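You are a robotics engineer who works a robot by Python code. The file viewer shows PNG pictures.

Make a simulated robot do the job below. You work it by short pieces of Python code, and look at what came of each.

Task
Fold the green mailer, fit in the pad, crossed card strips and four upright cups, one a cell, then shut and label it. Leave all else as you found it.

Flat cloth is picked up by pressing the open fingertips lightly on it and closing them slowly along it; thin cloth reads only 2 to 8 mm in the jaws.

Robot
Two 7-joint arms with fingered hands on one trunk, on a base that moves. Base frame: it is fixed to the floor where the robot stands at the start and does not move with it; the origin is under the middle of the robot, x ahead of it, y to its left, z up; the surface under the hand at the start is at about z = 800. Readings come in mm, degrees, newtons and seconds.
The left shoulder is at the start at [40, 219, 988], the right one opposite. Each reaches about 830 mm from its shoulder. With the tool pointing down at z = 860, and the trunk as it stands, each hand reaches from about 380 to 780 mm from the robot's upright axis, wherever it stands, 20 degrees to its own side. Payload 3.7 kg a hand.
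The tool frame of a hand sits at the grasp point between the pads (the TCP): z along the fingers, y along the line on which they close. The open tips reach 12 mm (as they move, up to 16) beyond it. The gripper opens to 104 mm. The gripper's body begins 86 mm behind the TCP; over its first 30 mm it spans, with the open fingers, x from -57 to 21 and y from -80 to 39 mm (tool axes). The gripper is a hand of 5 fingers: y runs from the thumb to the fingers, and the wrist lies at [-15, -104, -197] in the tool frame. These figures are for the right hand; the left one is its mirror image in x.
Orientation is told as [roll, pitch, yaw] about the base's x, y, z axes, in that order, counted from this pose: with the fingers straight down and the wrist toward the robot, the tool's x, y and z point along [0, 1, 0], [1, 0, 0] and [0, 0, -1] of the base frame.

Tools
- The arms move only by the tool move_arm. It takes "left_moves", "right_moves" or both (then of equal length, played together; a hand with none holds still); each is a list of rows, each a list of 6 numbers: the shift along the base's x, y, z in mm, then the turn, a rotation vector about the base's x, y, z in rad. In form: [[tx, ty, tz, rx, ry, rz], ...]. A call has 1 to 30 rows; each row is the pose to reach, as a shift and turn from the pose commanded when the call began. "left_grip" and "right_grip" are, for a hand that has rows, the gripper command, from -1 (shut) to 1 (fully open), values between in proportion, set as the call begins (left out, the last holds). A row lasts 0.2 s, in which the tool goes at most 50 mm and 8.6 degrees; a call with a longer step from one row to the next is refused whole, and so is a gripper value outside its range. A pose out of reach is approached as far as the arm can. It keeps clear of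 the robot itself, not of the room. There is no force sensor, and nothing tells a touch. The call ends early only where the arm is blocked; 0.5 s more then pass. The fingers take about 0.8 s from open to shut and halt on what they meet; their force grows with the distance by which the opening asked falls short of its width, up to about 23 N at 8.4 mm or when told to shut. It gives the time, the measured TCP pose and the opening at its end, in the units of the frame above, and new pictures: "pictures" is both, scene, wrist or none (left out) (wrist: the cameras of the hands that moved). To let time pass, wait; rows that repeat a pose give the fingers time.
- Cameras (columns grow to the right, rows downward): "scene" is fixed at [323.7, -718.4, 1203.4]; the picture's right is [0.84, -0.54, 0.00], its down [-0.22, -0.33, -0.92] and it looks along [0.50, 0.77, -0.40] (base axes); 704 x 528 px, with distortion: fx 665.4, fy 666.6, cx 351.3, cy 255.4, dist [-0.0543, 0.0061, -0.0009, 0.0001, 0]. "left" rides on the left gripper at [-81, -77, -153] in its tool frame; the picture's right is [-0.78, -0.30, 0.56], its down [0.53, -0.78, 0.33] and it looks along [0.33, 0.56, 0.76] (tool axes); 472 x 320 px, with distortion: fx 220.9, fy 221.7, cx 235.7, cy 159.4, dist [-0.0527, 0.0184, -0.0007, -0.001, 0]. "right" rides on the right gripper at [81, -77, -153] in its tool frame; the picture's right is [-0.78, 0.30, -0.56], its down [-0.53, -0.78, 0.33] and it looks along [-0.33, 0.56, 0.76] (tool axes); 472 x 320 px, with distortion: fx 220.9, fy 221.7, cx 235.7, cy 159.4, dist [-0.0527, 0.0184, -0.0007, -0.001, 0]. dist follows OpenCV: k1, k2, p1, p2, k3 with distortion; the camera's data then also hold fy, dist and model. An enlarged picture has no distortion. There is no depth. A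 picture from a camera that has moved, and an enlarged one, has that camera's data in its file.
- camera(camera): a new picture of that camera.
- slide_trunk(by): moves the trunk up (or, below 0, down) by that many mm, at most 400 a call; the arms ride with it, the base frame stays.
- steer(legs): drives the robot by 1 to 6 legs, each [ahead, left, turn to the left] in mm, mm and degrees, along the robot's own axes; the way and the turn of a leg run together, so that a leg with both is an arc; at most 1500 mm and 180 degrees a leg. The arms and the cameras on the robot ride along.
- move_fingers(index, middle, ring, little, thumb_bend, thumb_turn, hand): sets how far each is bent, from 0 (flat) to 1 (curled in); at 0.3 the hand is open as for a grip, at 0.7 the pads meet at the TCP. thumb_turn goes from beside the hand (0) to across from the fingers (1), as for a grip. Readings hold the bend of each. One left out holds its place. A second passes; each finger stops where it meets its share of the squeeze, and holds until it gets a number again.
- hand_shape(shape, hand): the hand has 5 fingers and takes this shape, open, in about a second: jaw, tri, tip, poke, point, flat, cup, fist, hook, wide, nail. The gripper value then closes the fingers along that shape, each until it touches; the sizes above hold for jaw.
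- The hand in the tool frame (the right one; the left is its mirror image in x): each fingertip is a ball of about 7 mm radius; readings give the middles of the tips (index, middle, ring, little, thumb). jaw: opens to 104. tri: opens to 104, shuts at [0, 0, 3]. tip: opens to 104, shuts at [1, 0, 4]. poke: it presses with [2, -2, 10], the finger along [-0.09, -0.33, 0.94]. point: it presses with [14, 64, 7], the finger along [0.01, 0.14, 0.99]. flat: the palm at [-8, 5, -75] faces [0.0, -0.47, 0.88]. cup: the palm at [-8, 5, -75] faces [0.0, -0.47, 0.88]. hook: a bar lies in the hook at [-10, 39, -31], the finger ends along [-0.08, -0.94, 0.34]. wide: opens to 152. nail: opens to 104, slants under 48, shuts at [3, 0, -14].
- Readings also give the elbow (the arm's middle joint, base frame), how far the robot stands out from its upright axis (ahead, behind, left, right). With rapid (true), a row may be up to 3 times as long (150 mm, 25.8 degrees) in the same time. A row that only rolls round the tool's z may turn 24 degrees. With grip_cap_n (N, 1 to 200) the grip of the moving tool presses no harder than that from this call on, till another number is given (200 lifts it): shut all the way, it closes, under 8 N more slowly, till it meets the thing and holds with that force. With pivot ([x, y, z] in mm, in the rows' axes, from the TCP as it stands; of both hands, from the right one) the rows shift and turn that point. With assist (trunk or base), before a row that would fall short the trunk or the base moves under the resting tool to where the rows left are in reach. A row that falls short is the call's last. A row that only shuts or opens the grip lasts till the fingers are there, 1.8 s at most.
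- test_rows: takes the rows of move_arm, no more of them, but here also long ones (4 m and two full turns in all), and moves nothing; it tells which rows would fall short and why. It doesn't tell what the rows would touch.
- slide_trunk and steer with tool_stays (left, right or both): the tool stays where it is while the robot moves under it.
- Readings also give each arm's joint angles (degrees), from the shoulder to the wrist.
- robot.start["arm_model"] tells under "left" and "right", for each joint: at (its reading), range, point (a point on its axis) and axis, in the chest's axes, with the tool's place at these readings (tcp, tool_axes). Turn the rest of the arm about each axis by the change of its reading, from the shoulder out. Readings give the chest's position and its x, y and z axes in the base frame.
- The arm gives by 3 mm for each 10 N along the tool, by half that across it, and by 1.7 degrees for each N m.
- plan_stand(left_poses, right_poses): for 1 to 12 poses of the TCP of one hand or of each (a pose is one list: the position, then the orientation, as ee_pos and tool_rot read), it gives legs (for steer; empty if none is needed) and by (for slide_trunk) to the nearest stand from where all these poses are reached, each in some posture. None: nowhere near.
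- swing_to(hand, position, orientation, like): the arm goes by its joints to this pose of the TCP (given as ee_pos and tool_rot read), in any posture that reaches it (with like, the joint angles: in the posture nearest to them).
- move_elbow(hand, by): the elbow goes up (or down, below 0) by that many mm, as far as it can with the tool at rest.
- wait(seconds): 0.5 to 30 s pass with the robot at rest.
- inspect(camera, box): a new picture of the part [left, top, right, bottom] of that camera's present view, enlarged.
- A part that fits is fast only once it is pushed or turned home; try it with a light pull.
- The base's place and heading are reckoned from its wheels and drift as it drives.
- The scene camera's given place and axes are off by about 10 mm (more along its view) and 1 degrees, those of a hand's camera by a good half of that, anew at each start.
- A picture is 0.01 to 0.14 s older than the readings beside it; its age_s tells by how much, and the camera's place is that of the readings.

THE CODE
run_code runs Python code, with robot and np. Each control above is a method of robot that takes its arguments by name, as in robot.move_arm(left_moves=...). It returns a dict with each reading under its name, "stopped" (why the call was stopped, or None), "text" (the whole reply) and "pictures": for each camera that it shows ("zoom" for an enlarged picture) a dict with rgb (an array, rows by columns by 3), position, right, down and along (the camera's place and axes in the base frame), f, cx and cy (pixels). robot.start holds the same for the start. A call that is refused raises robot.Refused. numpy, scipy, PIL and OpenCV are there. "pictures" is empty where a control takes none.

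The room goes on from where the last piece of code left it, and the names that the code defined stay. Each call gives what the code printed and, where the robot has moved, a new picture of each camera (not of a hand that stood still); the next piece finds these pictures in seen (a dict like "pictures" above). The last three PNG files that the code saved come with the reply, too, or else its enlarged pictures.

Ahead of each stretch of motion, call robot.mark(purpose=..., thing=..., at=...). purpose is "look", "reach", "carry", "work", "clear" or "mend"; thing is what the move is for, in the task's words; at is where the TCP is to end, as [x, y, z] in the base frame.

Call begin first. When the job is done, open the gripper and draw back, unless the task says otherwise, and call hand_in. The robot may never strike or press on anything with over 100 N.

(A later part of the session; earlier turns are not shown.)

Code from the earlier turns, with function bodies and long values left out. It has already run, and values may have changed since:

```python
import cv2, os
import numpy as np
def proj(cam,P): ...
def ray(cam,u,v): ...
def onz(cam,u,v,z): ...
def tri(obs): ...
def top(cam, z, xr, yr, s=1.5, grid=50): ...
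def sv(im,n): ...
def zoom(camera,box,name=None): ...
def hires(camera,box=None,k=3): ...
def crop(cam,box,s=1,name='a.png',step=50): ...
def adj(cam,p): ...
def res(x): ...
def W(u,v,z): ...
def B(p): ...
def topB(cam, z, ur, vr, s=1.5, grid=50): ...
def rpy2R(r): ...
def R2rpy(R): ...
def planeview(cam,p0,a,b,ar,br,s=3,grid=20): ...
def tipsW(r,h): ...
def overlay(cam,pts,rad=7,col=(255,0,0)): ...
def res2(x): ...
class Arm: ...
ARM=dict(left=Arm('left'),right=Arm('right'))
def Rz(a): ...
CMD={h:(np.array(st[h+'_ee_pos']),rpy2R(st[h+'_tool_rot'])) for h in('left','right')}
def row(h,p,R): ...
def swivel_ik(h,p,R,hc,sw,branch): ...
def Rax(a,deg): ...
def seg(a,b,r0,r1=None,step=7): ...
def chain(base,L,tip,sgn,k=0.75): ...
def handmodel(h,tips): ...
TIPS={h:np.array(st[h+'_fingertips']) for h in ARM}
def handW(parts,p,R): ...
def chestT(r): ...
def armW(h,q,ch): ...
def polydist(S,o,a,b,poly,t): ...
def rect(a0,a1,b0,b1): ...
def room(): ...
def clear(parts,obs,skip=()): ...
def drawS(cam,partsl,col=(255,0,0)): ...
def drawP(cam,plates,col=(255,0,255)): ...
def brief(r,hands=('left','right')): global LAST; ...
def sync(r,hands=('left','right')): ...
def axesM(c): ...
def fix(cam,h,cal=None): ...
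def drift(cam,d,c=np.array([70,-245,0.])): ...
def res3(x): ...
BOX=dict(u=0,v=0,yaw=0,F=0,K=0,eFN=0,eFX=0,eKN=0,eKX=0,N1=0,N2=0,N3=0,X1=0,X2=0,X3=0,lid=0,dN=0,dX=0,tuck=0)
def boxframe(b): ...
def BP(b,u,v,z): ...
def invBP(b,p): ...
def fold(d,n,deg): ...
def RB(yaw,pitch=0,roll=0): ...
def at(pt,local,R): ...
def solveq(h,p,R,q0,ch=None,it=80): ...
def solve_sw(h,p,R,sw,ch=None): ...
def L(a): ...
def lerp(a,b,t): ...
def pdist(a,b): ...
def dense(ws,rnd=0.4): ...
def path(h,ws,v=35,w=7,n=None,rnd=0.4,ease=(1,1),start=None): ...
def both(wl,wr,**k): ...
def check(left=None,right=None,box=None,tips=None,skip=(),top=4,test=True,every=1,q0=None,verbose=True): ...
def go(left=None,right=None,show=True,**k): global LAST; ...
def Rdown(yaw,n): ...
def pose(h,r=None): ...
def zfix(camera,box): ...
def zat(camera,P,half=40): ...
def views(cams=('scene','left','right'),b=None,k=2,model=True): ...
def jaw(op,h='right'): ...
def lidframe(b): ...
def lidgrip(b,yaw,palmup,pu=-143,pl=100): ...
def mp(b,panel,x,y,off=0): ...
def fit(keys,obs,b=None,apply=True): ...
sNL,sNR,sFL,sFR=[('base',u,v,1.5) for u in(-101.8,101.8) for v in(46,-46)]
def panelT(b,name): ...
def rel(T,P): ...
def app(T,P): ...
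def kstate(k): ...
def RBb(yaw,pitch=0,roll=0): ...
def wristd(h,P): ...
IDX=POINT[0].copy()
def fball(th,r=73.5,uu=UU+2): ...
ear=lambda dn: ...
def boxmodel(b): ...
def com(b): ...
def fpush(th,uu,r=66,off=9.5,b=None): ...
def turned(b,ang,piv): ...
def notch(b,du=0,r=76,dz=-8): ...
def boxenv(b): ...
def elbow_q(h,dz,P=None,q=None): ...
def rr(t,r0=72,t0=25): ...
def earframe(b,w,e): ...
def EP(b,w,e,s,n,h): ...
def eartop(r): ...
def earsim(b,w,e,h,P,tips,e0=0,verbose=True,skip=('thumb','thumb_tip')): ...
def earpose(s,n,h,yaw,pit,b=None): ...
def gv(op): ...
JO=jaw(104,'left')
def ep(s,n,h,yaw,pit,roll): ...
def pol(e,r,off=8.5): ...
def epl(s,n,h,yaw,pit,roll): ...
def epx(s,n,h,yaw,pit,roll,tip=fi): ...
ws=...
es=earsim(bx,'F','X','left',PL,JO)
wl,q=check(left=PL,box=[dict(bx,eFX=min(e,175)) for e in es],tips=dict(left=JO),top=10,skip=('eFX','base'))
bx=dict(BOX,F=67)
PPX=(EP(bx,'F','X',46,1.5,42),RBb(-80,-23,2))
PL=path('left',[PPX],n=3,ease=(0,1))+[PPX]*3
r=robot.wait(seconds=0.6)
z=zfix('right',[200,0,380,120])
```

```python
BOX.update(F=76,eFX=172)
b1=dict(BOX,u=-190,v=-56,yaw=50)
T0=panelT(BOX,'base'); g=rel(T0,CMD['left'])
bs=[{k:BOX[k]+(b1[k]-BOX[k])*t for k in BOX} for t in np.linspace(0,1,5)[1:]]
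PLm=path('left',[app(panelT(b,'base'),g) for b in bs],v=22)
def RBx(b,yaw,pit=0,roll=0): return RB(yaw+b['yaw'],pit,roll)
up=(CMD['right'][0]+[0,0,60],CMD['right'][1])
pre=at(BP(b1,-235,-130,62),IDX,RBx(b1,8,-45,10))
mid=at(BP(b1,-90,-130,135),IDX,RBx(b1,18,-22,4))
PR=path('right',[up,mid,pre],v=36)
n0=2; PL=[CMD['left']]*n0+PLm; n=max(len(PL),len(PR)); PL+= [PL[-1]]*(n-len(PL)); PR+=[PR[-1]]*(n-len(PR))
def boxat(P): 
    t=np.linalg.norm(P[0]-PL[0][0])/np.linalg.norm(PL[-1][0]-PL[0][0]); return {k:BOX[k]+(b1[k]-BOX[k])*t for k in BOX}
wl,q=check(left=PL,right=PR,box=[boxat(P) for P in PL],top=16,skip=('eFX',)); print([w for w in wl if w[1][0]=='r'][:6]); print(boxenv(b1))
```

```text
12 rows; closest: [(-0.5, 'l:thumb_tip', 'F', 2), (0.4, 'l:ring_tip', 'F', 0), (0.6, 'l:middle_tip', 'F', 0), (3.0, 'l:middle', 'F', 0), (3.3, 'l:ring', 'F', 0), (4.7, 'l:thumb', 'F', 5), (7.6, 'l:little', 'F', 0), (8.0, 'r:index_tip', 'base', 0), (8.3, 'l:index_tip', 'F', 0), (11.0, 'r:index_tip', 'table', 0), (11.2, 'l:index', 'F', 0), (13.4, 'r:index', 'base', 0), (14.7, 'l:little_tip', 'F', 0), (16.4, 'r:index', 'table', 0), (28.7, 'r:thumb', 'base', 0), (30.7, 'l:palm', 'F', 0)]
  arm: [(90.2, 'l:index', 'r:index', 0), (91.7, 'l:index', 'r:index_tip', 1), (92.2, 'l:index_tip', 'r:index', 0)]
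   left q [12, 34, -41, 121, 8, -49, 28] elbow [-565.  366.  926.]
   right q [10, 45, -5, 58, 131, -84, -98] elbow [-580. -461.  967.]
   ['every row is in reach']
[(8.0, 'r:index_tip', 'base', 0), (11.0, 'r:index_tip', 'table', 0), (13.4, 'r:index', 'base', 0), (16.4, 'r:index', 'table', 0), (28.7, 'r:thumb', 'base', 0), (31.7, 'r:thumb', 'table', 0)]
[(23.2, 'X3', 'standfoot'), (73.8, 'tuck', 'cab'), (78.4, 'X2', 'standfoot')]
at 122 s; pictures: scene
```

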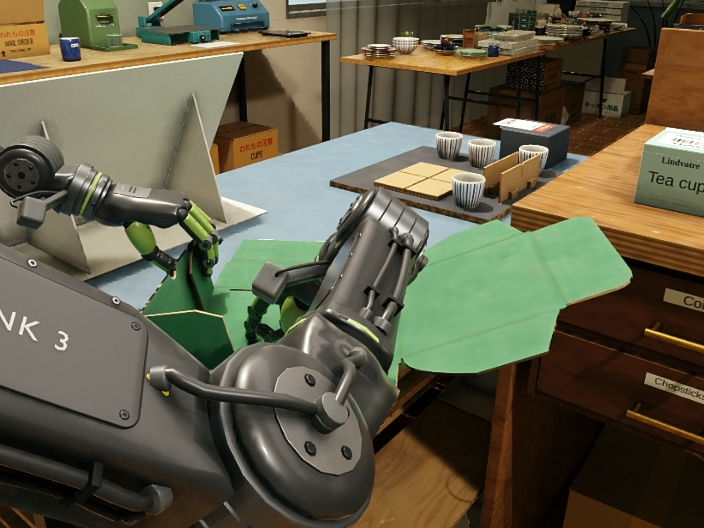

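```python
pre=at(BP(b1,-235,-135,66),IDX,RBx(b1,-8,-42,10))
mid=at(BP(b1,-90,-130,135),IDX,RBx(b1,10,-22,4))
PR=path('right',[up,mid,pre],v=36)
PL=[CMD['left']]*n0+PLm; n=max(len(PL),len(PR)); PL+= [PL[-1]]*(n-len(PL)); PR+=[PR[-1]]*(n-len(PR))
wl,q=check(left=PL,right=PR,box=[boxat(P) for P in PL],top=2,skip=('eFX',))
robot.mark(purpose='carry',thing='green mailer',at=PL[-1][0].tolist())
r=go(left=PL,right=PR)
BOX.update(b1)
VW=views(['scene','left','right'],BOX)
```

```text
12 rows; closest: [(-0.5, 'l:thumb_tip', 'F', 2), (0.4, 'l:ring_tip', 'F', 0)]
  arm: [(90.2, 'l:index', 'r:index', 0), (91.6, 'l:index', 'r:index_tip', 1), (92.2, 'l:index_tip', 'r:index', 0)]
   left q [12, 34, -41, 121, 8, -49, 28] elbow [-565.  366.  926.]
   right q [-9, 44, 7, 80, 130, -61, -89] elbow [-657. -463.  961.]
   ['every row is in reach']
t 125.2 stopped: None robot [67.7, -245.5, 19.3] chest [69.7, -247.4, 1185.3]
  left B [-228.6   54.4  842.5] rpyB [  2.1 -23.3 -30. ] open 12.2 q [12, 34, -40, 122, 8, -50, 27] elbowB [-564.  363.  923.]
  right B [-262.3 -365.5  819.2] rpyB [  9.8 -42.   42.2] open 96.1 q [-10, 43, 9, 81, 128, -63, -88] elbowB [-657. -459.  956.]
   left lag [1.1 0.1 3.1] deg 0.3 tipsB [[-218.0, 42.2, 846.4], [-213.1, 57.1, 842.8], [-206.6, 73.3, 848.3], [-180.3, 74.9, 870.6], [-231.8, 52.3, 840.7]]
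   right lag [-0.2 -1.8 -0.9] deg 0.2 tipsB [[-238.4, -324.9, 862.3], [-280.2, -408.1, 855.2], [-273.2, -422.8, 855.7], [-265.3, -433.4, 856.7], [-269.2, -353.1, 862.3]]
at 125 s; pictures: scene, right, left, a.png, b.png, c.png
```

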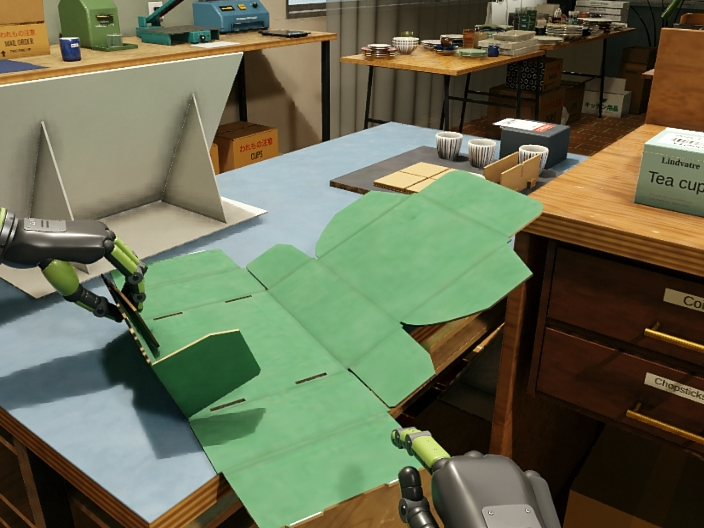

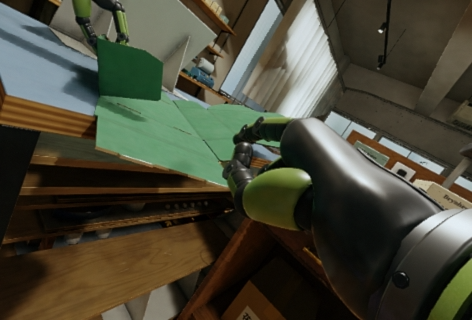

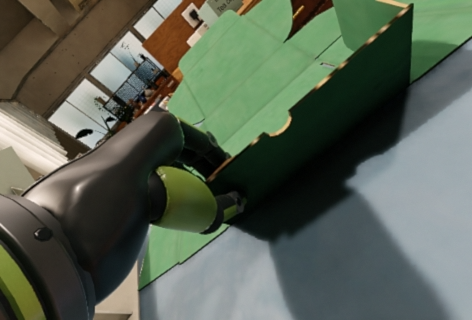

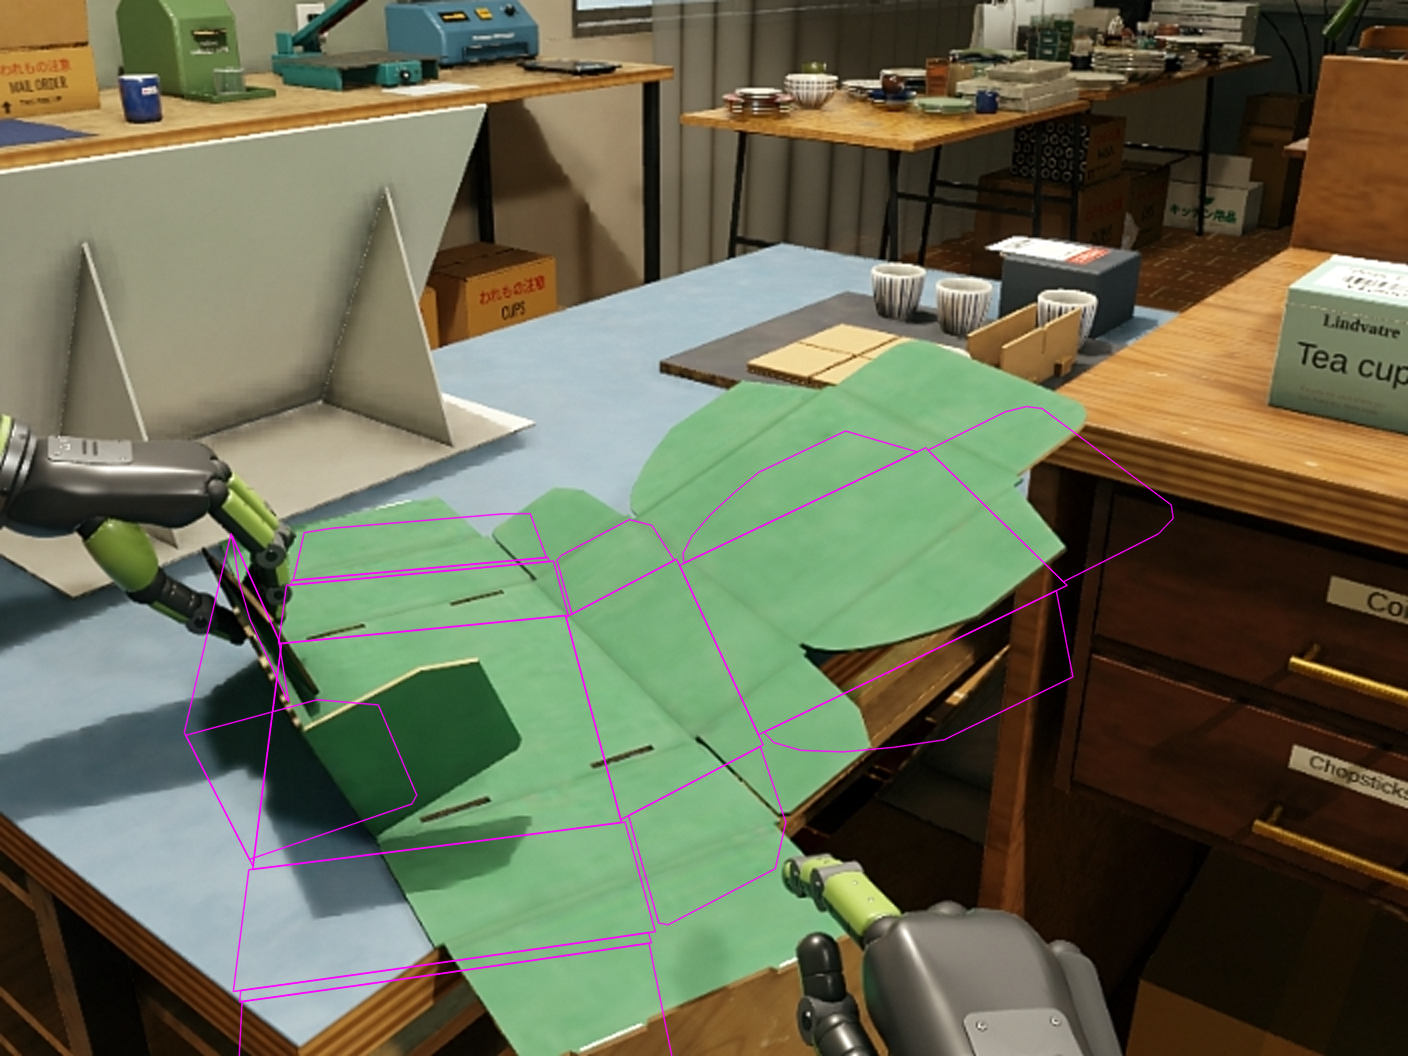

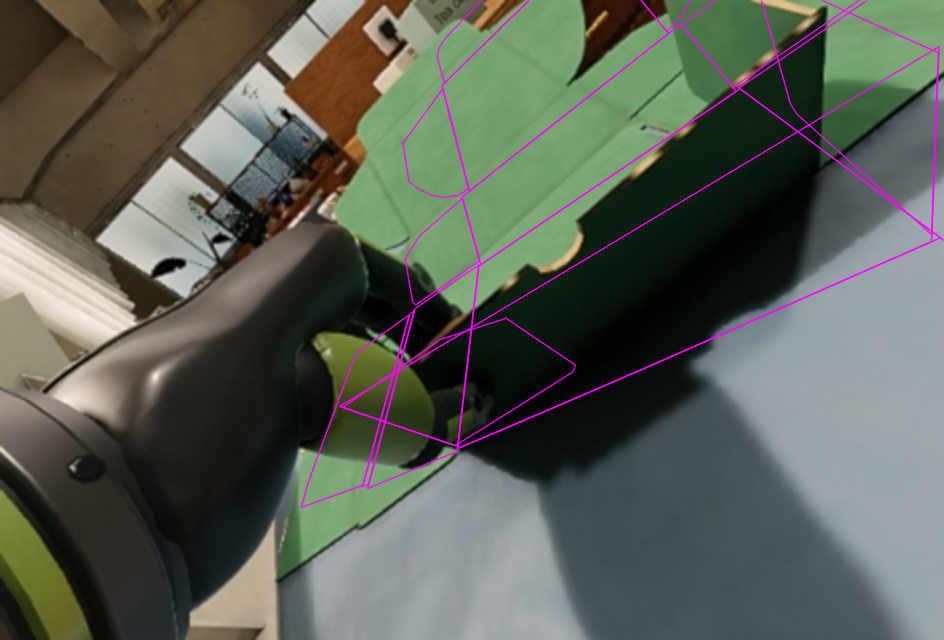

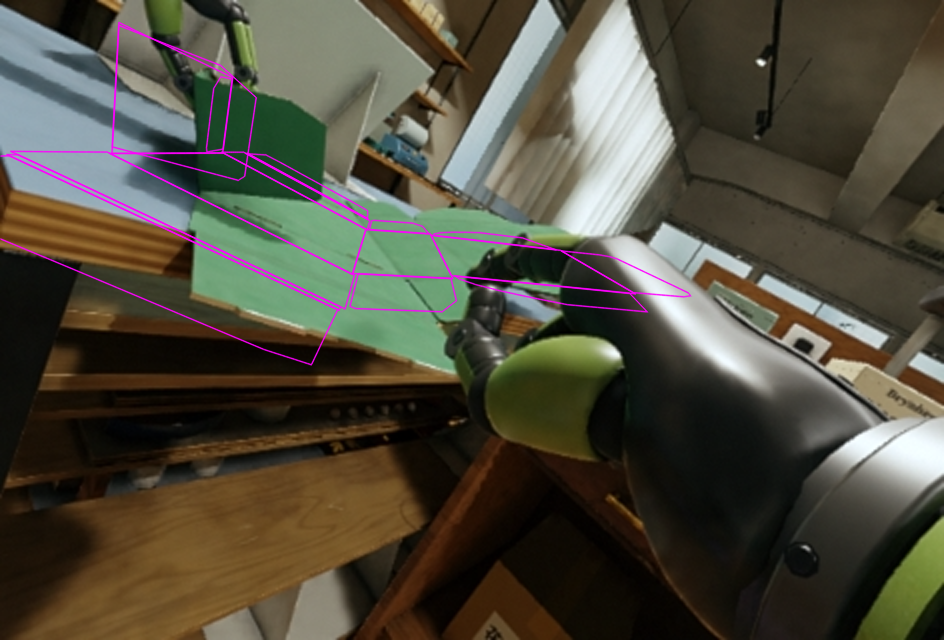

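```python
sc,lc,rc=VW['scene'],VW['left'],VW['right']
obs=[(sc,2,(455,809),sNL),(sc,2,(622,756),sNR),(sc,2,(337,632),sFL),(sc,2,(477,597),sFR),(sc,2,(1064,548),('dN',69.5,138.5,0)),(sc,2,(742,382),('dX',69.5,138.5,0)),(sc,2,(867,748),('eKN',81.7,60.3,0)),(sc,2,(478,660),('eFN',81.7,60.3,0)),(sc,2,(305,728),('F',-105,78,0)),(lc,2,(824,8),('F',-105,78,0)),(rc,2,(325,125),('eFN',81.7,60.3,0)),(rc,2,(191,297),('N3',75.8,80.6,0))]
b=fit(['u','v','yaw','K','F','eFN'],obs,dict(BOX,yaw=70,u=-150,v=-40))
print(boxenv(BOX))
VW=views(['scene'],BOX)
z=zfix('scene',[80,215,280,320]); sv(z['rgb'],'b.png')
z=zfix('left',[90,200,270,320]); sv(z['rgb'],'c.png')
```

```text
{'u': -156.7, 'v': -48.3, 'yaw': 67.7, 'K': 25.8, 'F': 69.8, 'eFN': 88.9} res mm [1.  0.8 1.3 0.9 0.8 0.5 1.6 0.9 1.8 2.2 2.6 0.8]
[(-3.0, 'X3', 'standfoot'), (22.7, 'X3', 'gusN'), (62.4, 'X2', 'standfoot')]
at 125 s; pictures: a.png, b.png, c.png
```

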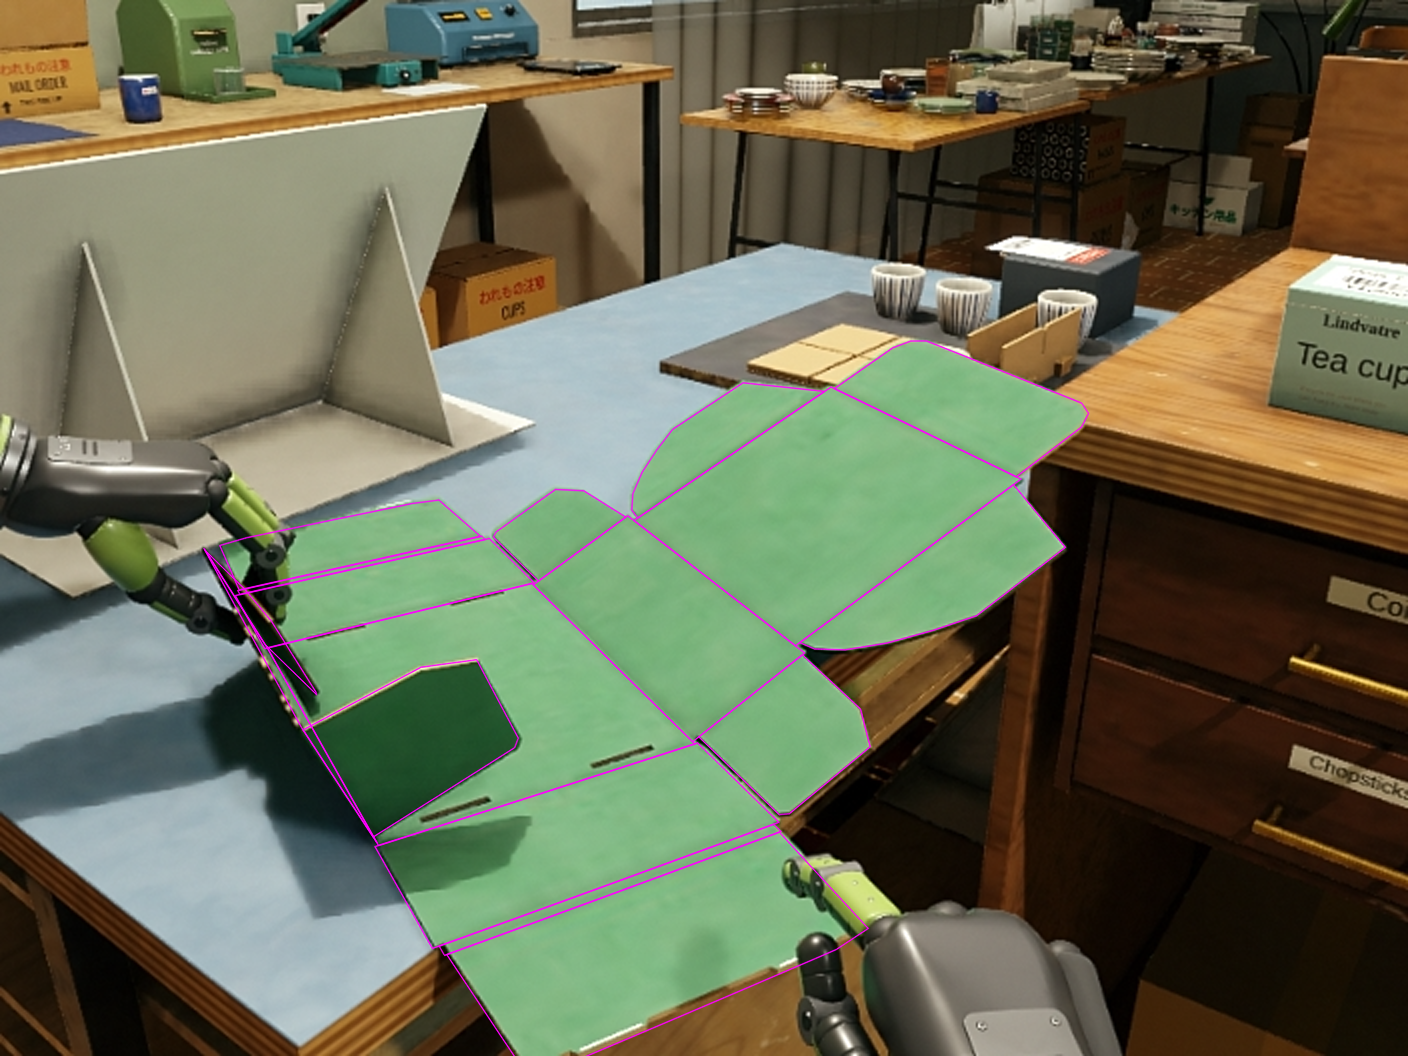

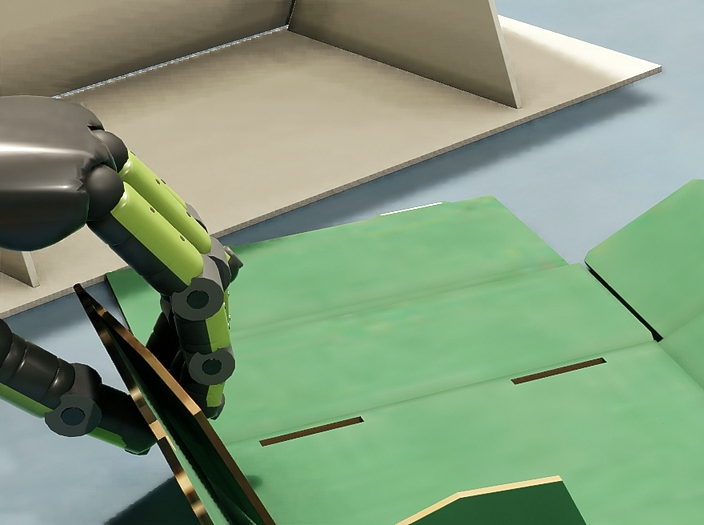

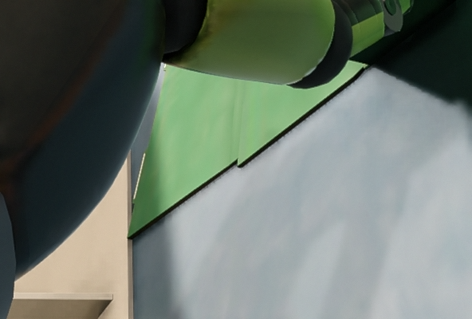

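```python
BOX.update(F=70,eFX=90,eFN=90)
fm=JO[1]   # middle fingertip
RH=RBb(-80,3,0)
hold=at(BP(BOX,10,38,3+7-4),fm,RH)
wa=[(CMD['left'][0]+55*(mp(BOX,'F',0,1)-mp(BOX,'F',0,0)),RBb(-92,-18)),at(BP(BOX,14,48,92),fm,RBb(-84,-6)),at(BP(BOX,10,39,35),fm,RH),hold]
PA=path('left',wa,v=26,rnd=0.4)
wl,q=check(left=PA,box=BOX,tips=dict(left=JO),top=12,skip=('eFX','base','table'))
JP=TIPS['right'].copy()
def ek(K,e,r,h,yaw,pit,roll,off=8.5): return at(EP(dict(BOX,K=K),'K','N',*pol(e,r,off),h),IDX,RBb(yaw,pit,roll))
wr=[at(EP(BOX,'K','N',-112,-22,46),IDX,RBb(-14,-50,14)),at(EP(BOX,'K','N',-66,-24,44),IDX,RBb(-14,-54,14)),ek(26,8,66,42,-14,-54,14),ek(28,35,66,42,-14,-48,14),ek(29,65,66,42,-14,-40,14),ek(27,95,64,42,-14,-32,12),ek(22,125,62,42,-14,-24,8),ek(14,152,60,44,-14,-17,4),ek(6,172,58,45,-14,-13,2)]
PR=path('right',wr,v=22,rnd=0.35)
es=earsim(BOX,'K','N','right',PR,JP,skip=())
wl,q2=check(right=PR,left=[hold]*len(PR),box=[dict(BOX,eKN=min(e,175)) for e in es],tips=dict(left=JO),top=1,skip=('eKN',),q0=q,test=False); print([w for w in wl if w[1][0]=='r'][:10])
print(robot.test_rows(right_moves=[row('right',*x) for x in PR])['text'][:300])
```

```text
9 rows; closest: [(-1.3, 'l:thumb', 'F', 8), (15.8, 'l:palm', 'F', 8), (34.0, 'l:little', 'F', 8), (36.3, 'l:index', 'F', 0), (38.8, 'l:ring_tip', 'F', 8), (39.3, 'l:thumb_tip', 'F', 5), (40.0, 'l:ring', 'F', 8), (40.1, 'l:middle_tip', 'F', 8), (40.4, 'l:little_tip', 'F', 8), (40.9, 'l:middle', 'F', 0), (43.1, 'l:index_tip', 'F', 8), (50.2, 'l:wrist', 'F', 8)]
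  arm: [(50.2, 'l:wrist', 'F', 8), (246.1, 'l:cam', 'r:index_tip', 8), (246.4, 'l:cam', 'r:index', 8)]
   left q [24, 9, -48, 107, 4, -90, 39] elbow [-495.  233.  904.]
   ['every row is in reach']
[(-99, None, 0, 0), (-99, None, 0, 0), (-99, None, 0, 0), (-99, None, 0, 0), (-99, None, 0, 0), (-99, None, 0, 0), (-99, None, 0, 0), (-99, None, 0, 0), (-13, 'index_tip', 88, 44), (0, 'index', 87, 49), (15, 'index', 81, 47), (29, 'index', 81, 46), (44, 'index_tip', 65, 39), (62, 'index_tip', 66, 38), (82, 'index_tip', 64, 39), (105, 'index_tip', 60, 42), (131, 'index_tip', 56, 45), (159, 'index_tip', 53, 49), (180, 'index_tip', 53, 48), (189, 'index_tip', 55, 47)]
20 rows; closest: [(-7.9, 'r:index_tip', 'K', 19)]
  arm: [(144.4, 'l:index', 'r:index_tip', 16), (145.9, 'l:index', 'r:index', 16), (169.4, 'l:cam', 'r:upper', 10)]
   left q [24, 9, -48, 107, 4, -90, 39] elbow [-495.  233.  904.]
   right q [45, 32, -44, 63, 88, -52, -52] elbow [-434. -398. 1002.]
  IK short [('right', 5, 45, 7), ('right', 6, 115, 26), ('right', 7, 146, 11), ('right', 8, 157, 10), ('right', 9, 148, 9), ('right', 10, 139, 29)]
[(-7.9, 'r:index_tip', 'K', 19), (-4.3, 'r:index', 'K', 19), (0.6, 'r:ring', 'dN', 19), (1.7, 'r:little', 'dN', 19), (4.2, 'r:ring', 'K', 19), (6.0, 'r:middle', 'K', 19), (9.0, 'r:thumb', 'K', 19), (9.4, 'r:middle', 'lid', 19), (10.1, 'r:ring', 'lid', 19), (10.6, 'r:middle', 'dN', 19)]
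right hand would fall short: row 6, 7, 8, 9, 10, 11, 12 (row 6: the arm is stretched; short by 7.0 mm and 1.0 degrees; another posture of the arm reaches the last pose; with assist the robot looks for a place from which the rows are in reach)
right fingertips at the last pose, as now bent (base fram
at 125 s; pictures: scene
```

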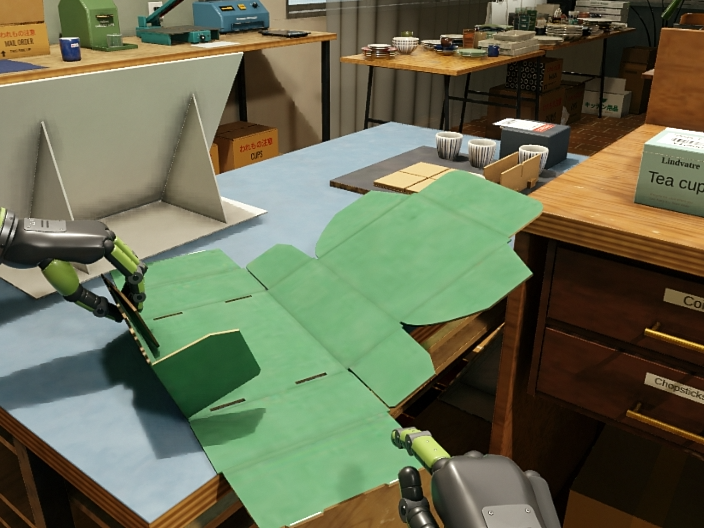

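```python
robot.mark(purpose='reach',thing='near ear of the back wall',at=PR[8][0].tolist())
r=robot.slide_trunk(by=-95,tool_stays='both'); brief(r); 
for h in ARM: print(h,(np.array(r[h+'_ee_pos'])-CMD[h][0]).round(1))
hold=at(BP(BOX,10,45,3+7-4.5),fm,RH)
wa=[(CMD['left'][0]+55*(mp(BOX,'F',0,1)-mp(BOX,'F',0,0)),RBb(-92,-18)),at(BP(BOX,14,52,92),fm,RBb(-84,-6)),at(BP(BOX,10,46,35),fm,RH),hold]
PA=[CMD['left']]+path('left',wa,v=26,rnd=0.4)
PRa=path('right',wr[:2],v=26,rnd=0.4,n=len(PA))
wl,q=check(left=PA,right=PRa,box=BOX,tips=dict(left=JO),top=12,skip=('eFX','base'))
PRb=path('right',wr[2:],v=18,rnd=0.35,start=PRa[-1])
wl,q2=check(right=PRb,left=[hold]*len(PRb),tips=dict(left=JO),top=2,q0=q,test=False)
```

```text
t 127.4 stopped: None robot [67.7, -245.5, 19.3] chest [68.3, -246.3, 1091.6]
  left B [-228.5   54.7  843. ] rpyB [  2.3 -23.2 -30. ] open 11.1 q [23, 35, -38, 132, 18, -66, 28] elbowB [-518.  367.  852.]
  right B [-262.9 -364.2  820.5] rpyB [  9.8 -42.   42.2] open 96.1 q [-16, 52, 16, 95, 131, -57, -75] elbowB [-672. -490.  905.]
left [1.  0.8 3.6]
right [-0.6 -0.7  0.4]
10 rows; closest: [(-1.5, 'l:middle_tip', 'table', 9), (-0.5, 'l:index_tip', 'table', 9), (2.4, 'l:ring_tip', 'table', 9), (3.7, 'l:thumb', 'F', 9), (4.0, 'l:middle', 'table', 9), (5.0, 'l:index', 'table', 9), (6.1, 'r:index', 'eKN', 9), (6.2, 'l:thumb_tip', 'table', 9), (7.9, 'l:ring', 'table', 9), (10.9, 'l:thumb', 'table', 9), (12.1, 'r:thumb', 'N3', 4), (12.6, 'l:palm', 'F', 9)]
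  arm: [(22.9, 'l:upper', 'table', 7), (25.9, 'l:fore', 'table', 7), (212.8, 'l:cam', 'r:upper', 9)]
   left q [38, 10, -50, 116, 15, -105, 45] elbow [-436.  240.  851.]
   right q [43, 29, -18, 21, 129, -87, -103] elbow [-436. -389.  901.]
  IK short [('right', 7, 9, 1), ('right', 8, 10, 2), ('right', 9, 13, 3)]
   ['right hand would fall short: row 8, 9, 10 (row 8: the arm is stretched; short by 8.0 mm and 1.0 degrees; the last pose is in reach with the trunk moved by -150.0 mm; with assist the robot looks for a place from which the rows are in reach)']
13 rows; closest: [(-1.5, 'l:middle_tip', 'table', 0), (-0.5, 'l:index_tip', 'table', 0)]
  arm: [(24.1, 'l:upper', 'table', 0), (27.1, 'l:fore', 'table', 0), (123.6, 'r:wrist', 'table', 12)]
   left q [38, 10, -50, 116, 15, -105, 45] elbow [-436.  240.  851.]
   right q [76, 12, -24, 4, 77, -79, -78] elbow [-334. -298. 1033.]
  IK short [('right', 1, 6, 2), ('right', 2, 15, 5), ('right', 3, 23, 7), ('right', 4, 32, 10), ('right', 5, 39, 12), ('right', 6, 46, 14)]
at 127 s; pictures: scene
```

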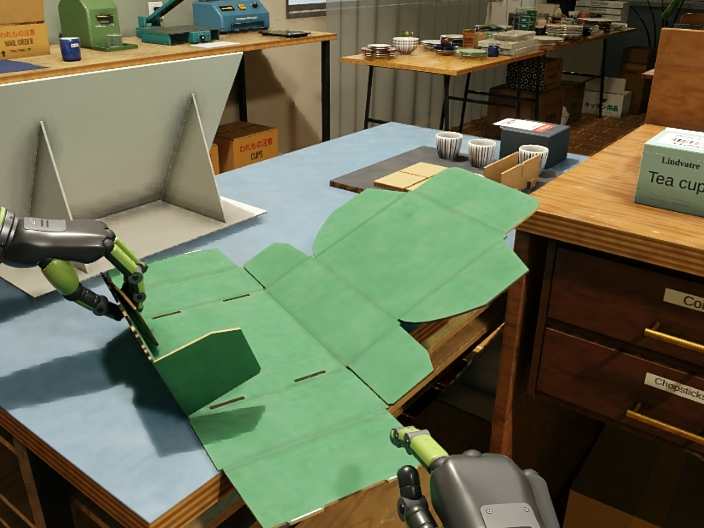

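```python
c,Rc=chestT(LAST); S=Rc@ARM['right'].pt[1]+c; print('shoulder',B(S).round(0))
for P in wr: print(round(wristd('right',P)), B(P[0]+P[1]@[-15,-104.5,-197.2]).round(0))
print(ARM['right'].pt)
```

```text
shoulder [-641. -239. 1092.]
618 [-199. -547.  790.]
621 [-181. -503.  770.]
599 [-193. -499.  791.]
559 [-205. -487.  845.]
522 [-207. -459.  903.]
501 [-197. -420.  946.]
495 [-181. -378.  974.]
504 [-161. -347.  982.]
514 [-150. -331.  974.]
[[  38.2 -150.3    0.7]
 [  38.2 -218.8    0.7]
 [ 103.9 -287.4    6.1]
 [ 266.6 -437.5   33.2]
 [ 299.1 -377.5  100.5]
 [ 333.5 -229.9  229.6]
 [ 366.7 -229.9  185.8]]
at 127 s; pictures: none, as the robot has not moved
```

```python
wr=[at(EP(BOX,'K','N',-112,-18,48),IDX,RBb(-24,-44,4)),at(EP(BOX,'K','N',-68,-27,46),IDX,RBb(-23,-47,2)),ek(26,6,67,43,-22,-47,2),ek(28,35,66,42,-21,-44,4),ek(29,65,66,42,-20,-38,6),ek(27,95,64,42,-20,-31,6),ek(22,125,62,42,-20,-24,4),ek(14,152,60,44,-20,-17,0),ek(6,172,58,45,-20,-13,-3)]
print([round(wristd('right',P)) for P in wr])
RH=RBb(-102,2,-3)
hold=at(BP(BOX,16,44,3+7-4.5),fm,RH)
wa=[(CMD['left'][0]+55*(mp(BOX,'F',0,1)-mp(BOX,'F',0,0)),RBb(-98,-18)),at(BP(BOX,20,52,92),fm,RBb(-101,-6)),at(BP(BOX,16,45,35),fm,RH),hold]
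PA=[CMD['left']]+path('left',wa,v=26,rnd=0.4)
PRa=path('right',wr[:2],v=26,rnd=0.4,n=len(PA))
wl,q=check(left=PA,right=PRa,box=BOX,tips=dict(left=JO),top=16,skip=('eFX','base'))
PRb=path('right',wr[2:],v=18,rnd=0.35,start=PRa[-1])
es=earsim(BOX,'K','N','right',PRb,JP,skip=())
Ks=[26]*(len(PRb)-5)+[22,17,12,8,6]
wl,q2=check(right=PRb,left=[hold]*len(PRb),box=[dict(BOX,K=k) for k in Ks],tips=dict(left=JO),top=1,q0=q,test=False,skip=('eKN',)); print([w for w in wl if w[1][0]=='r'][:8])
sc=fix(robot.camera(camera='scene')['pictures']['scene'],'scene')
sv(drawP(sc,boxmodel(BOX))['rgb'],'a.png')
```

```text
[531, 535, 515, 490, 467, 455, 458, 470, 478]
9 rows; closest: [(-1.5, 'l:middle_tip', 'table', 8), (0.4, 'l:index_tip', 'table', 8), (1.6, 'l:ring_tip', 'table', 8), (3.2, 'r:index', 'eKN', 8), (4.0, 'l:middle', 'table', 8), (4.7, 'l:thumb_tip', 'table', 8), (5.9, 'l:index', 'table', 8), (6.7, 'r:thumb', 'N3', 4), (7.1, 'l:ring', 'table', 8), (7.2, 'l:thumb', 'F', 8), (9.4, 'l:thumb', 'table', 8), (11.5, 'r:thumb_tip', 'N3', 4), (12.6, 'l:palm', 'F', 8), (12.9, 'r:palm', 'N3', 8), (17.7, 'r:index_tip', 'eKN', 6), (19.9, 'l:little_tip', 'table', 8)]
  arm: [(42.7, 'l:upper', 'table', 5), (45.7, 'l:fore', 'table', 5), (240.8, 'l:index_tip', 'r:index_tip', 8)]
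   left q [39, 23, -46, 116, 36, -89, 27] elbow [-439.  307.  870.]
   right q [19, 34, -7, 66, 121, -54, -91] elbow [-537. -416.  849.]
   ['every row is in reach']
[(3, 'index', 85, 46), (15, 'index', 86, 44), (27, 'index', 80, 44), (38, 'index', 82, 43), (51, 'index', 82, 43), (65, 'index_tip', 66, 38), (81, 'index_tip', 64, 39), (99, 'index_tip', 62, 41), (119, 'index_tip', 58, 44), (141, 'index_tip', 54, 47), (165, 'index_tip', 53, 49), (182, 'index_tip', 54, 48), (189, 'index_tip', 55, 47)]
13 rows; closest: [(-4.5, 'l:middle_tip', 'base', 0)]
  arm: [(161.1, 'l:index', 'r:index_tip', 9), (162.2, 'l:index', 'r:index', 9), (163.9, 'l:index', 'r:thumb_tip', 11)]
   left q [39, 23, -46, 116, 36, -89, 27] elbow [-439.  307.  870.]
   right q [49, 40, -45, 85, 73, -52, -24] elbow [-445. -434.  937.]
[(-1.8, 'r:thumb', 'N3', 2), (7.0, 'r:index_tip', 'K', 12), (12.2, 'r:palm', 'N3', 0), (12.4, 'r:index', 'K', 12), (14.6, 'r:index_tip', 'table', 12), (18.5, 'r:thumb_tip', 'N3', 1), (20.0, 'r:index', 'table', 12), (22.1, 'r:thumb', 'K', 12)]
at 127 s; pictures: scene, a.png
```

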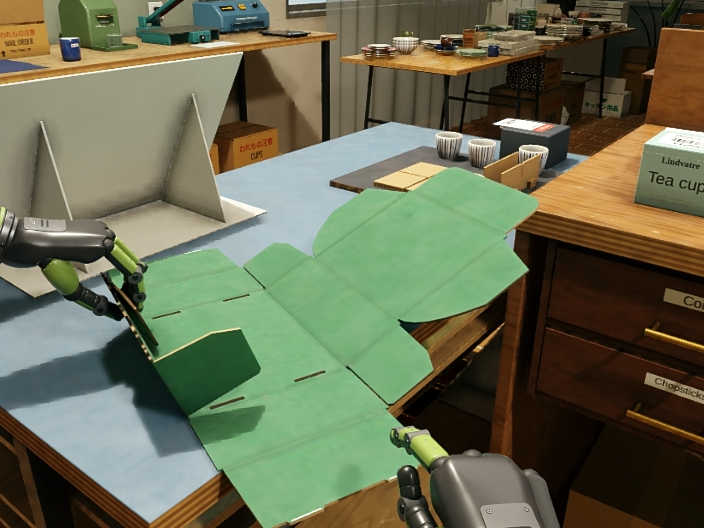

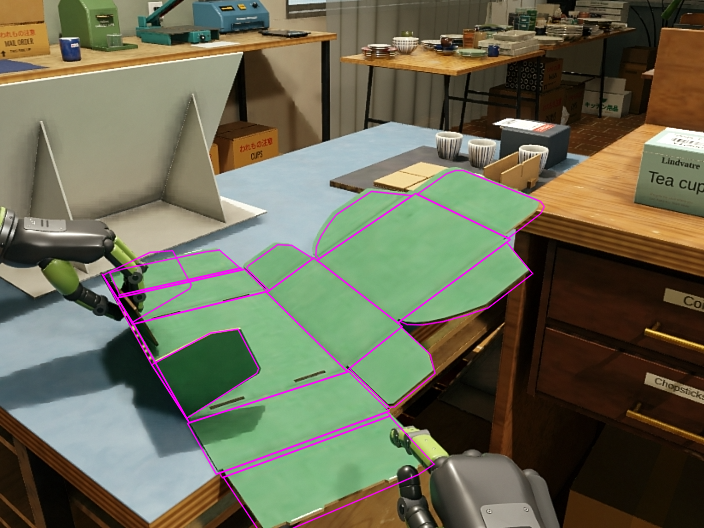

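```python
wr[:4]=[at(EP(BOX,'K','N',-114,-18,50),IDX,RBb(-19,-44,4)),at(EP(BOX,'K','N',-68,-30,48),IDX,RBb(-17,-47,3)),ek(26,6,67,45,-17,-47,3),ek(28,35,66,44,-17,-44,4)]
PRa=path('right',wr[:2],v=26,rnd=0.4,n=len(PA))
wl,q=check(left=PA,right=PRa,box=BOX,tips=dict(left=JO),top=1,skip=('eFX','base')); print([w for w in wl if w[1][0]=='r'][:5])
robot.mark(purpose='reach',thing='near ear of the back wall',at=PRa[-1][0].tolist())
r=go(left=PA,right=PRa,left_grip=1)
VW=views(['scene','left','right'],BOX)
```

```text
9 rows; closest: [(-1.5, 'l:middle_tip', 'table', 8)]
  arm: [(42.7, 'l:upper', 'table', 5), (45.7, 'l:fore', 'table', 5), (243.2, 'l:index_tip', 'r:index_tip', 8)]
   left q [39, 23, -46, 116, 36, -89, 27] elbow [-439.  307.  870.]
   right q [28, 34, -10, 53, 122, -65, -95] elbow [-500. -411.  865.]
   ['every row is in reach']
[(6.8, 'r:index', 'eKN', 8), (12.1, 'r:thumb', 'N3', 4), (15.3, 'r:thumb_tip', 'N3', 4), (19.1, 'r:index_tip', 'eKN', 6), (22.5, 'r:index_tip', 'N3', 3)]
t 129.7 stopped: None robot [67.7, -245.5, 19.3] chest [68.4, -245.5, 1090.1]
  left B [-244.2    5.7  816.5] rpyB [ -2.8   1.  -33.9] open 102.6 q [39, 22, -46, 118, 36, -90, 27] elbowB [-437.  308.  866.]
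  right B [-106.6 -304.9  745.1] rpyB [  3.3 -46.7  50.6] open 96.1 q [27, 34, -9, 54, 121, -66, -94] elbowB [-503. -412.  859.]
   left lag [ 1.8 -1.7  5.7] deg 1.1 tipsB [[-200.1, -30.5, 812.3], [-188.5, -17.7, 811.6], [-179.2, -4.5, 814.3], [-172.3, 10.0, 832.4], [-293.9, 39.2, 814.9]]
   right lag [ 0.  -0.2 -1.8] deg 0.4 tipsB [[-90.6, -263.0, 790.7], [-125.7, -348.8, 778.8], [-117.8, -363.0, 780.1], [-109.4, -373.0, 782.1], [-119.2, -293.3, 787.1]]
at 130 s; pictures: scene, right, left, a.png, b.png, c.png
```

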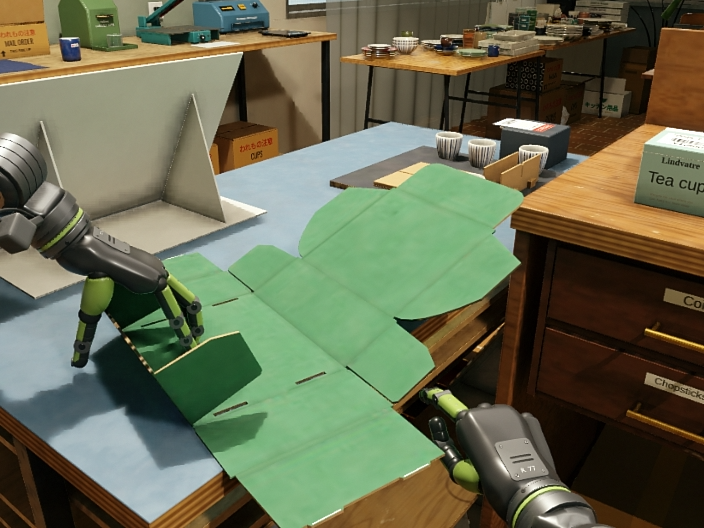

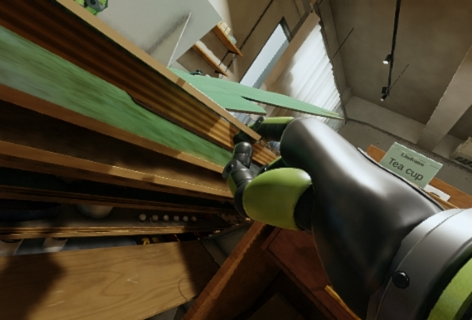

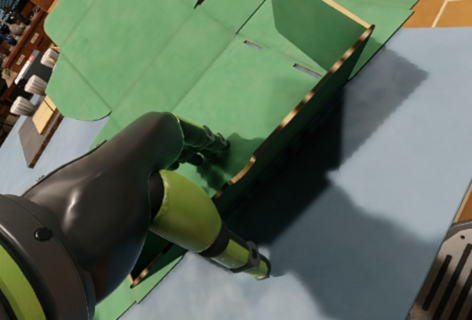

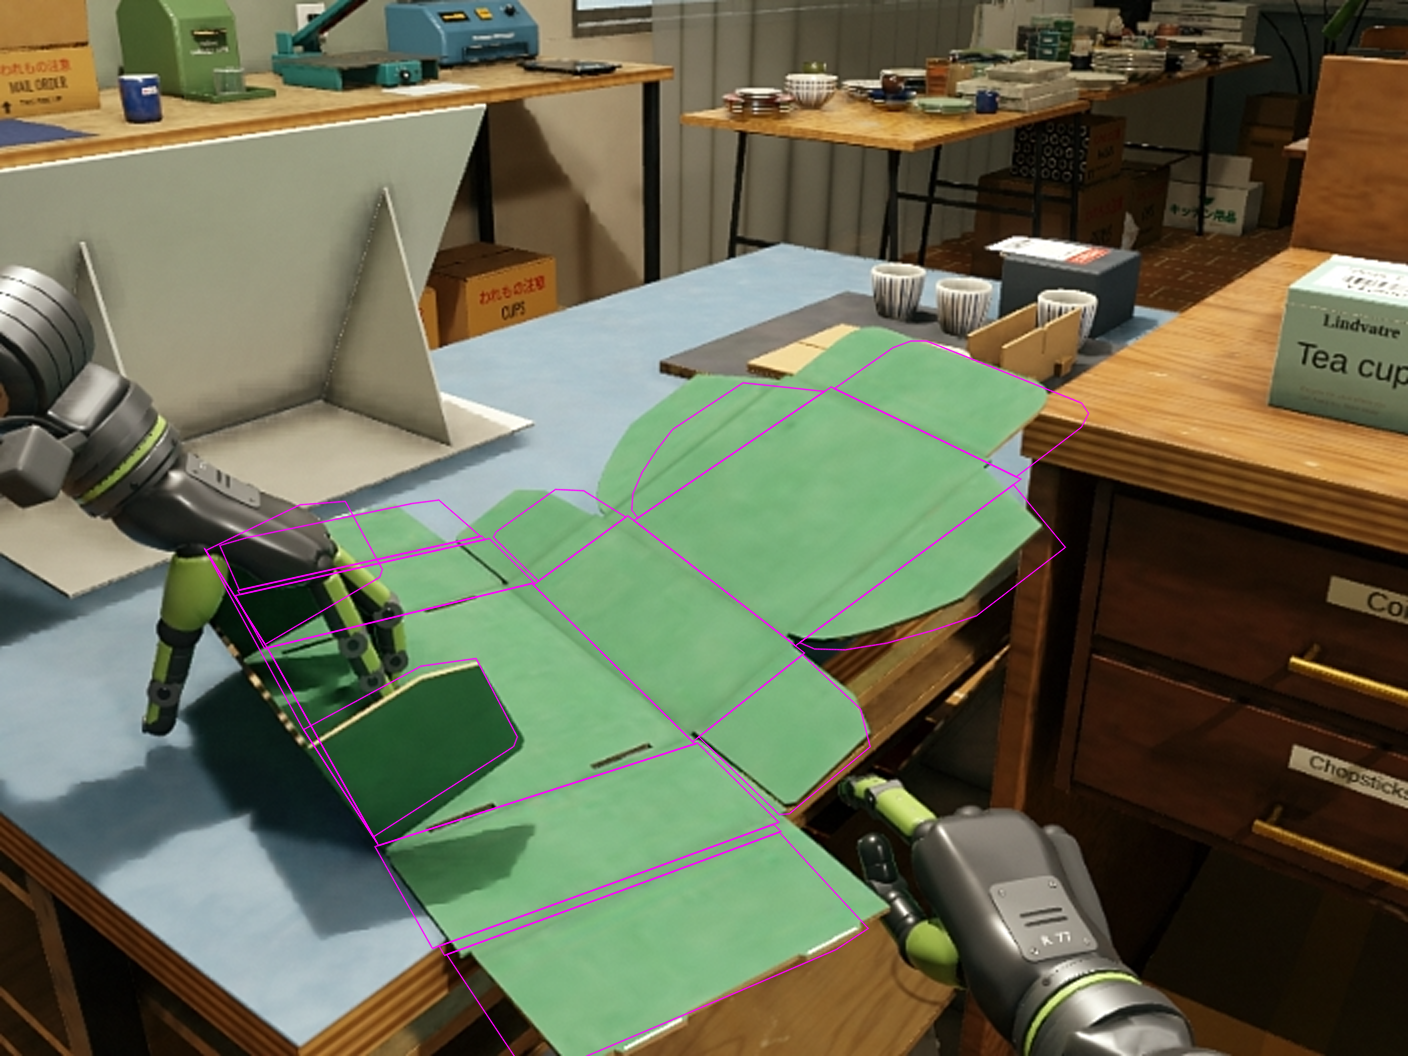

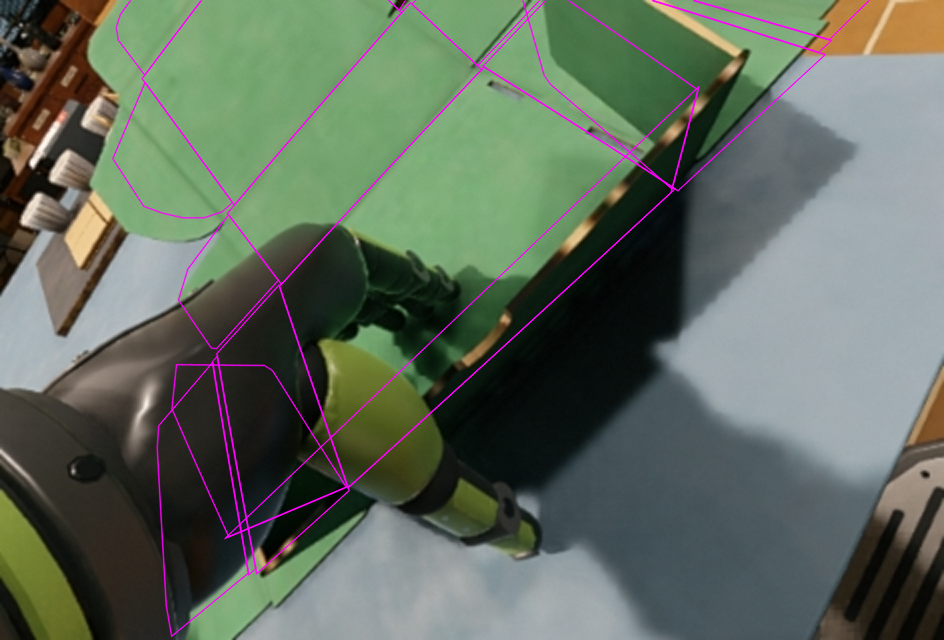

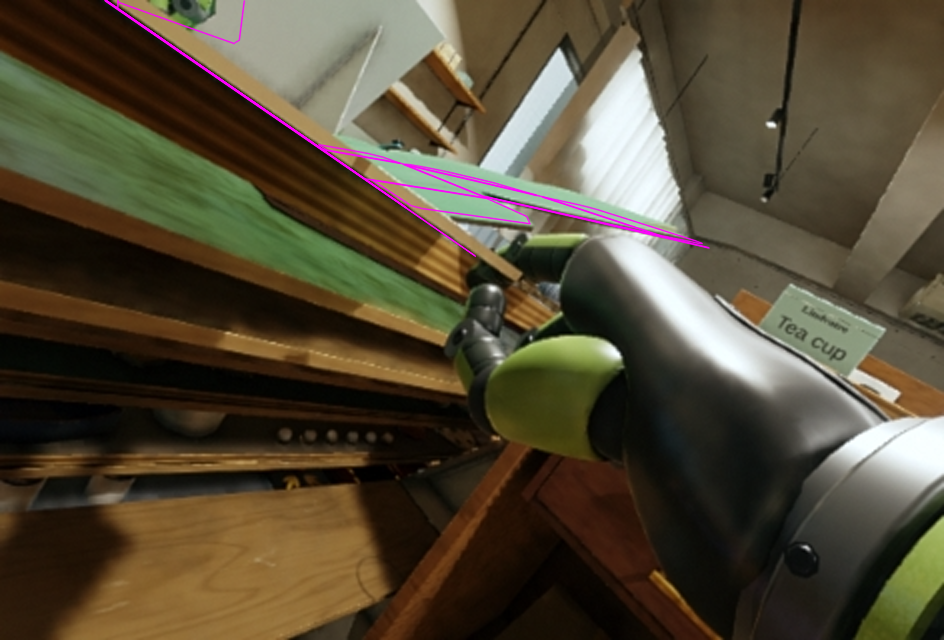

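```python
sc,lc,rc=VW['scene'],VW['left'],VW['right']
obs=[(sc,2,(462,817),sNL),(sc,2,(622,755),sNR),(sc,2,(450,604),sFR),(sc,2,(1040,524),('dN',69.5,138.5,0)),(sc,2,(694,377),('dX',69.5,138.5,0)),(sc,2,(867,737),('eKN',81.7,60.3,0)),(sc,2,(478,661),('eFN',81.7,60.3,0)),(sc,2,(310,746),('F',-105,78,0)),(lc,2,(746,51),('F',-105,78,0)),(lc,2,(262,574),('F',105,78,0)),(lc,2,(506,90),sNR),(sc,2,(887,912),('N3',75.8,-80.6,0))]
b=fit(['u','v','yaw','K','F','eFN'],obs,dict(BOX,yaw=72))
print(boxenv(BOX))
hm=handW(handmodel('left',TIPS['left']),np.array(LAST['left_ee_pos']),rpy2R(LAST['left_tool_rot'])); print(clear(hm,boxmodel(BOX))[:6])
print([invBP(BOX,t).round(1).tolist() for t in tipsW(LAST,'left')])
s0=robot.start['pictures']['scene']['rgb']; s1=sc['rgb']
a=np.hstack([cv2.resize(im[40:310,0:290],None,fx=2.4,fy=2.4,interpolation=cv2.INTER_CUBIC) for im in (s0,s1)]); sv(a,'a.png')
g0=cv2.cvtColor(s0,cv2.COLOR_RGB2GRAY).astype(np.float32); g1=cv2.cvtColor(s1,cv2.COLOR_RGB2GRAY).astype(np.float32)
for nm,(x,y) in dict(top=(240,56),gus=(194,98),foot=(262,212),cup=(450,145)).items():
    sh,_=cv2.phaseCorrelate(g0[y-14:y+14,x-14:x+14],g1[y-14:y+14,x-14:x+14],cv2.createHanningWindow((28,28),cv2.CV_32F)); print(nm,np.round(sh,2))
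z=zfix('left',[90,220,240,320]); sv(z['rgb'],'b.png')
```

```text
{'u': -166.9, 'v': -48.4, 'yaw': 73.0, 'K': 26.7, 'F': 68.4, 'eFN': 90.0} res mm [1.3 1.1 1.3 0.7 1.3 3.  0.8 1.1 0.7 1.  1.5 1.4]
[(-3.0, 'X3', 'standfoot'), (12.7, 'X3', 'gusN'), (62.3, 'tuck', 'cab')]
[(-5.1, 'thumb', 'F'), (2.9, 'middle_tip', 'base'), (3.6, 'index_tip', 'base'), (5.6, 'ring_tip', 'base'), (8.4, 'middle', 'base'), (9.1, 'index', 'base')]
[[7.4, 36.9, 13.6], [23.0, 29.6, 12.9], [38.4, 24.5, 15.6], [54.3, 22.2, 33.7], [46.7, 147.0, 16.2]]
top [-0.09 -0.07]
gus [-0.85  0.06]
foot [-0.78  0.07]
cup [0.08 0.11]
at 130 s; pictures: a.png, b.png
```

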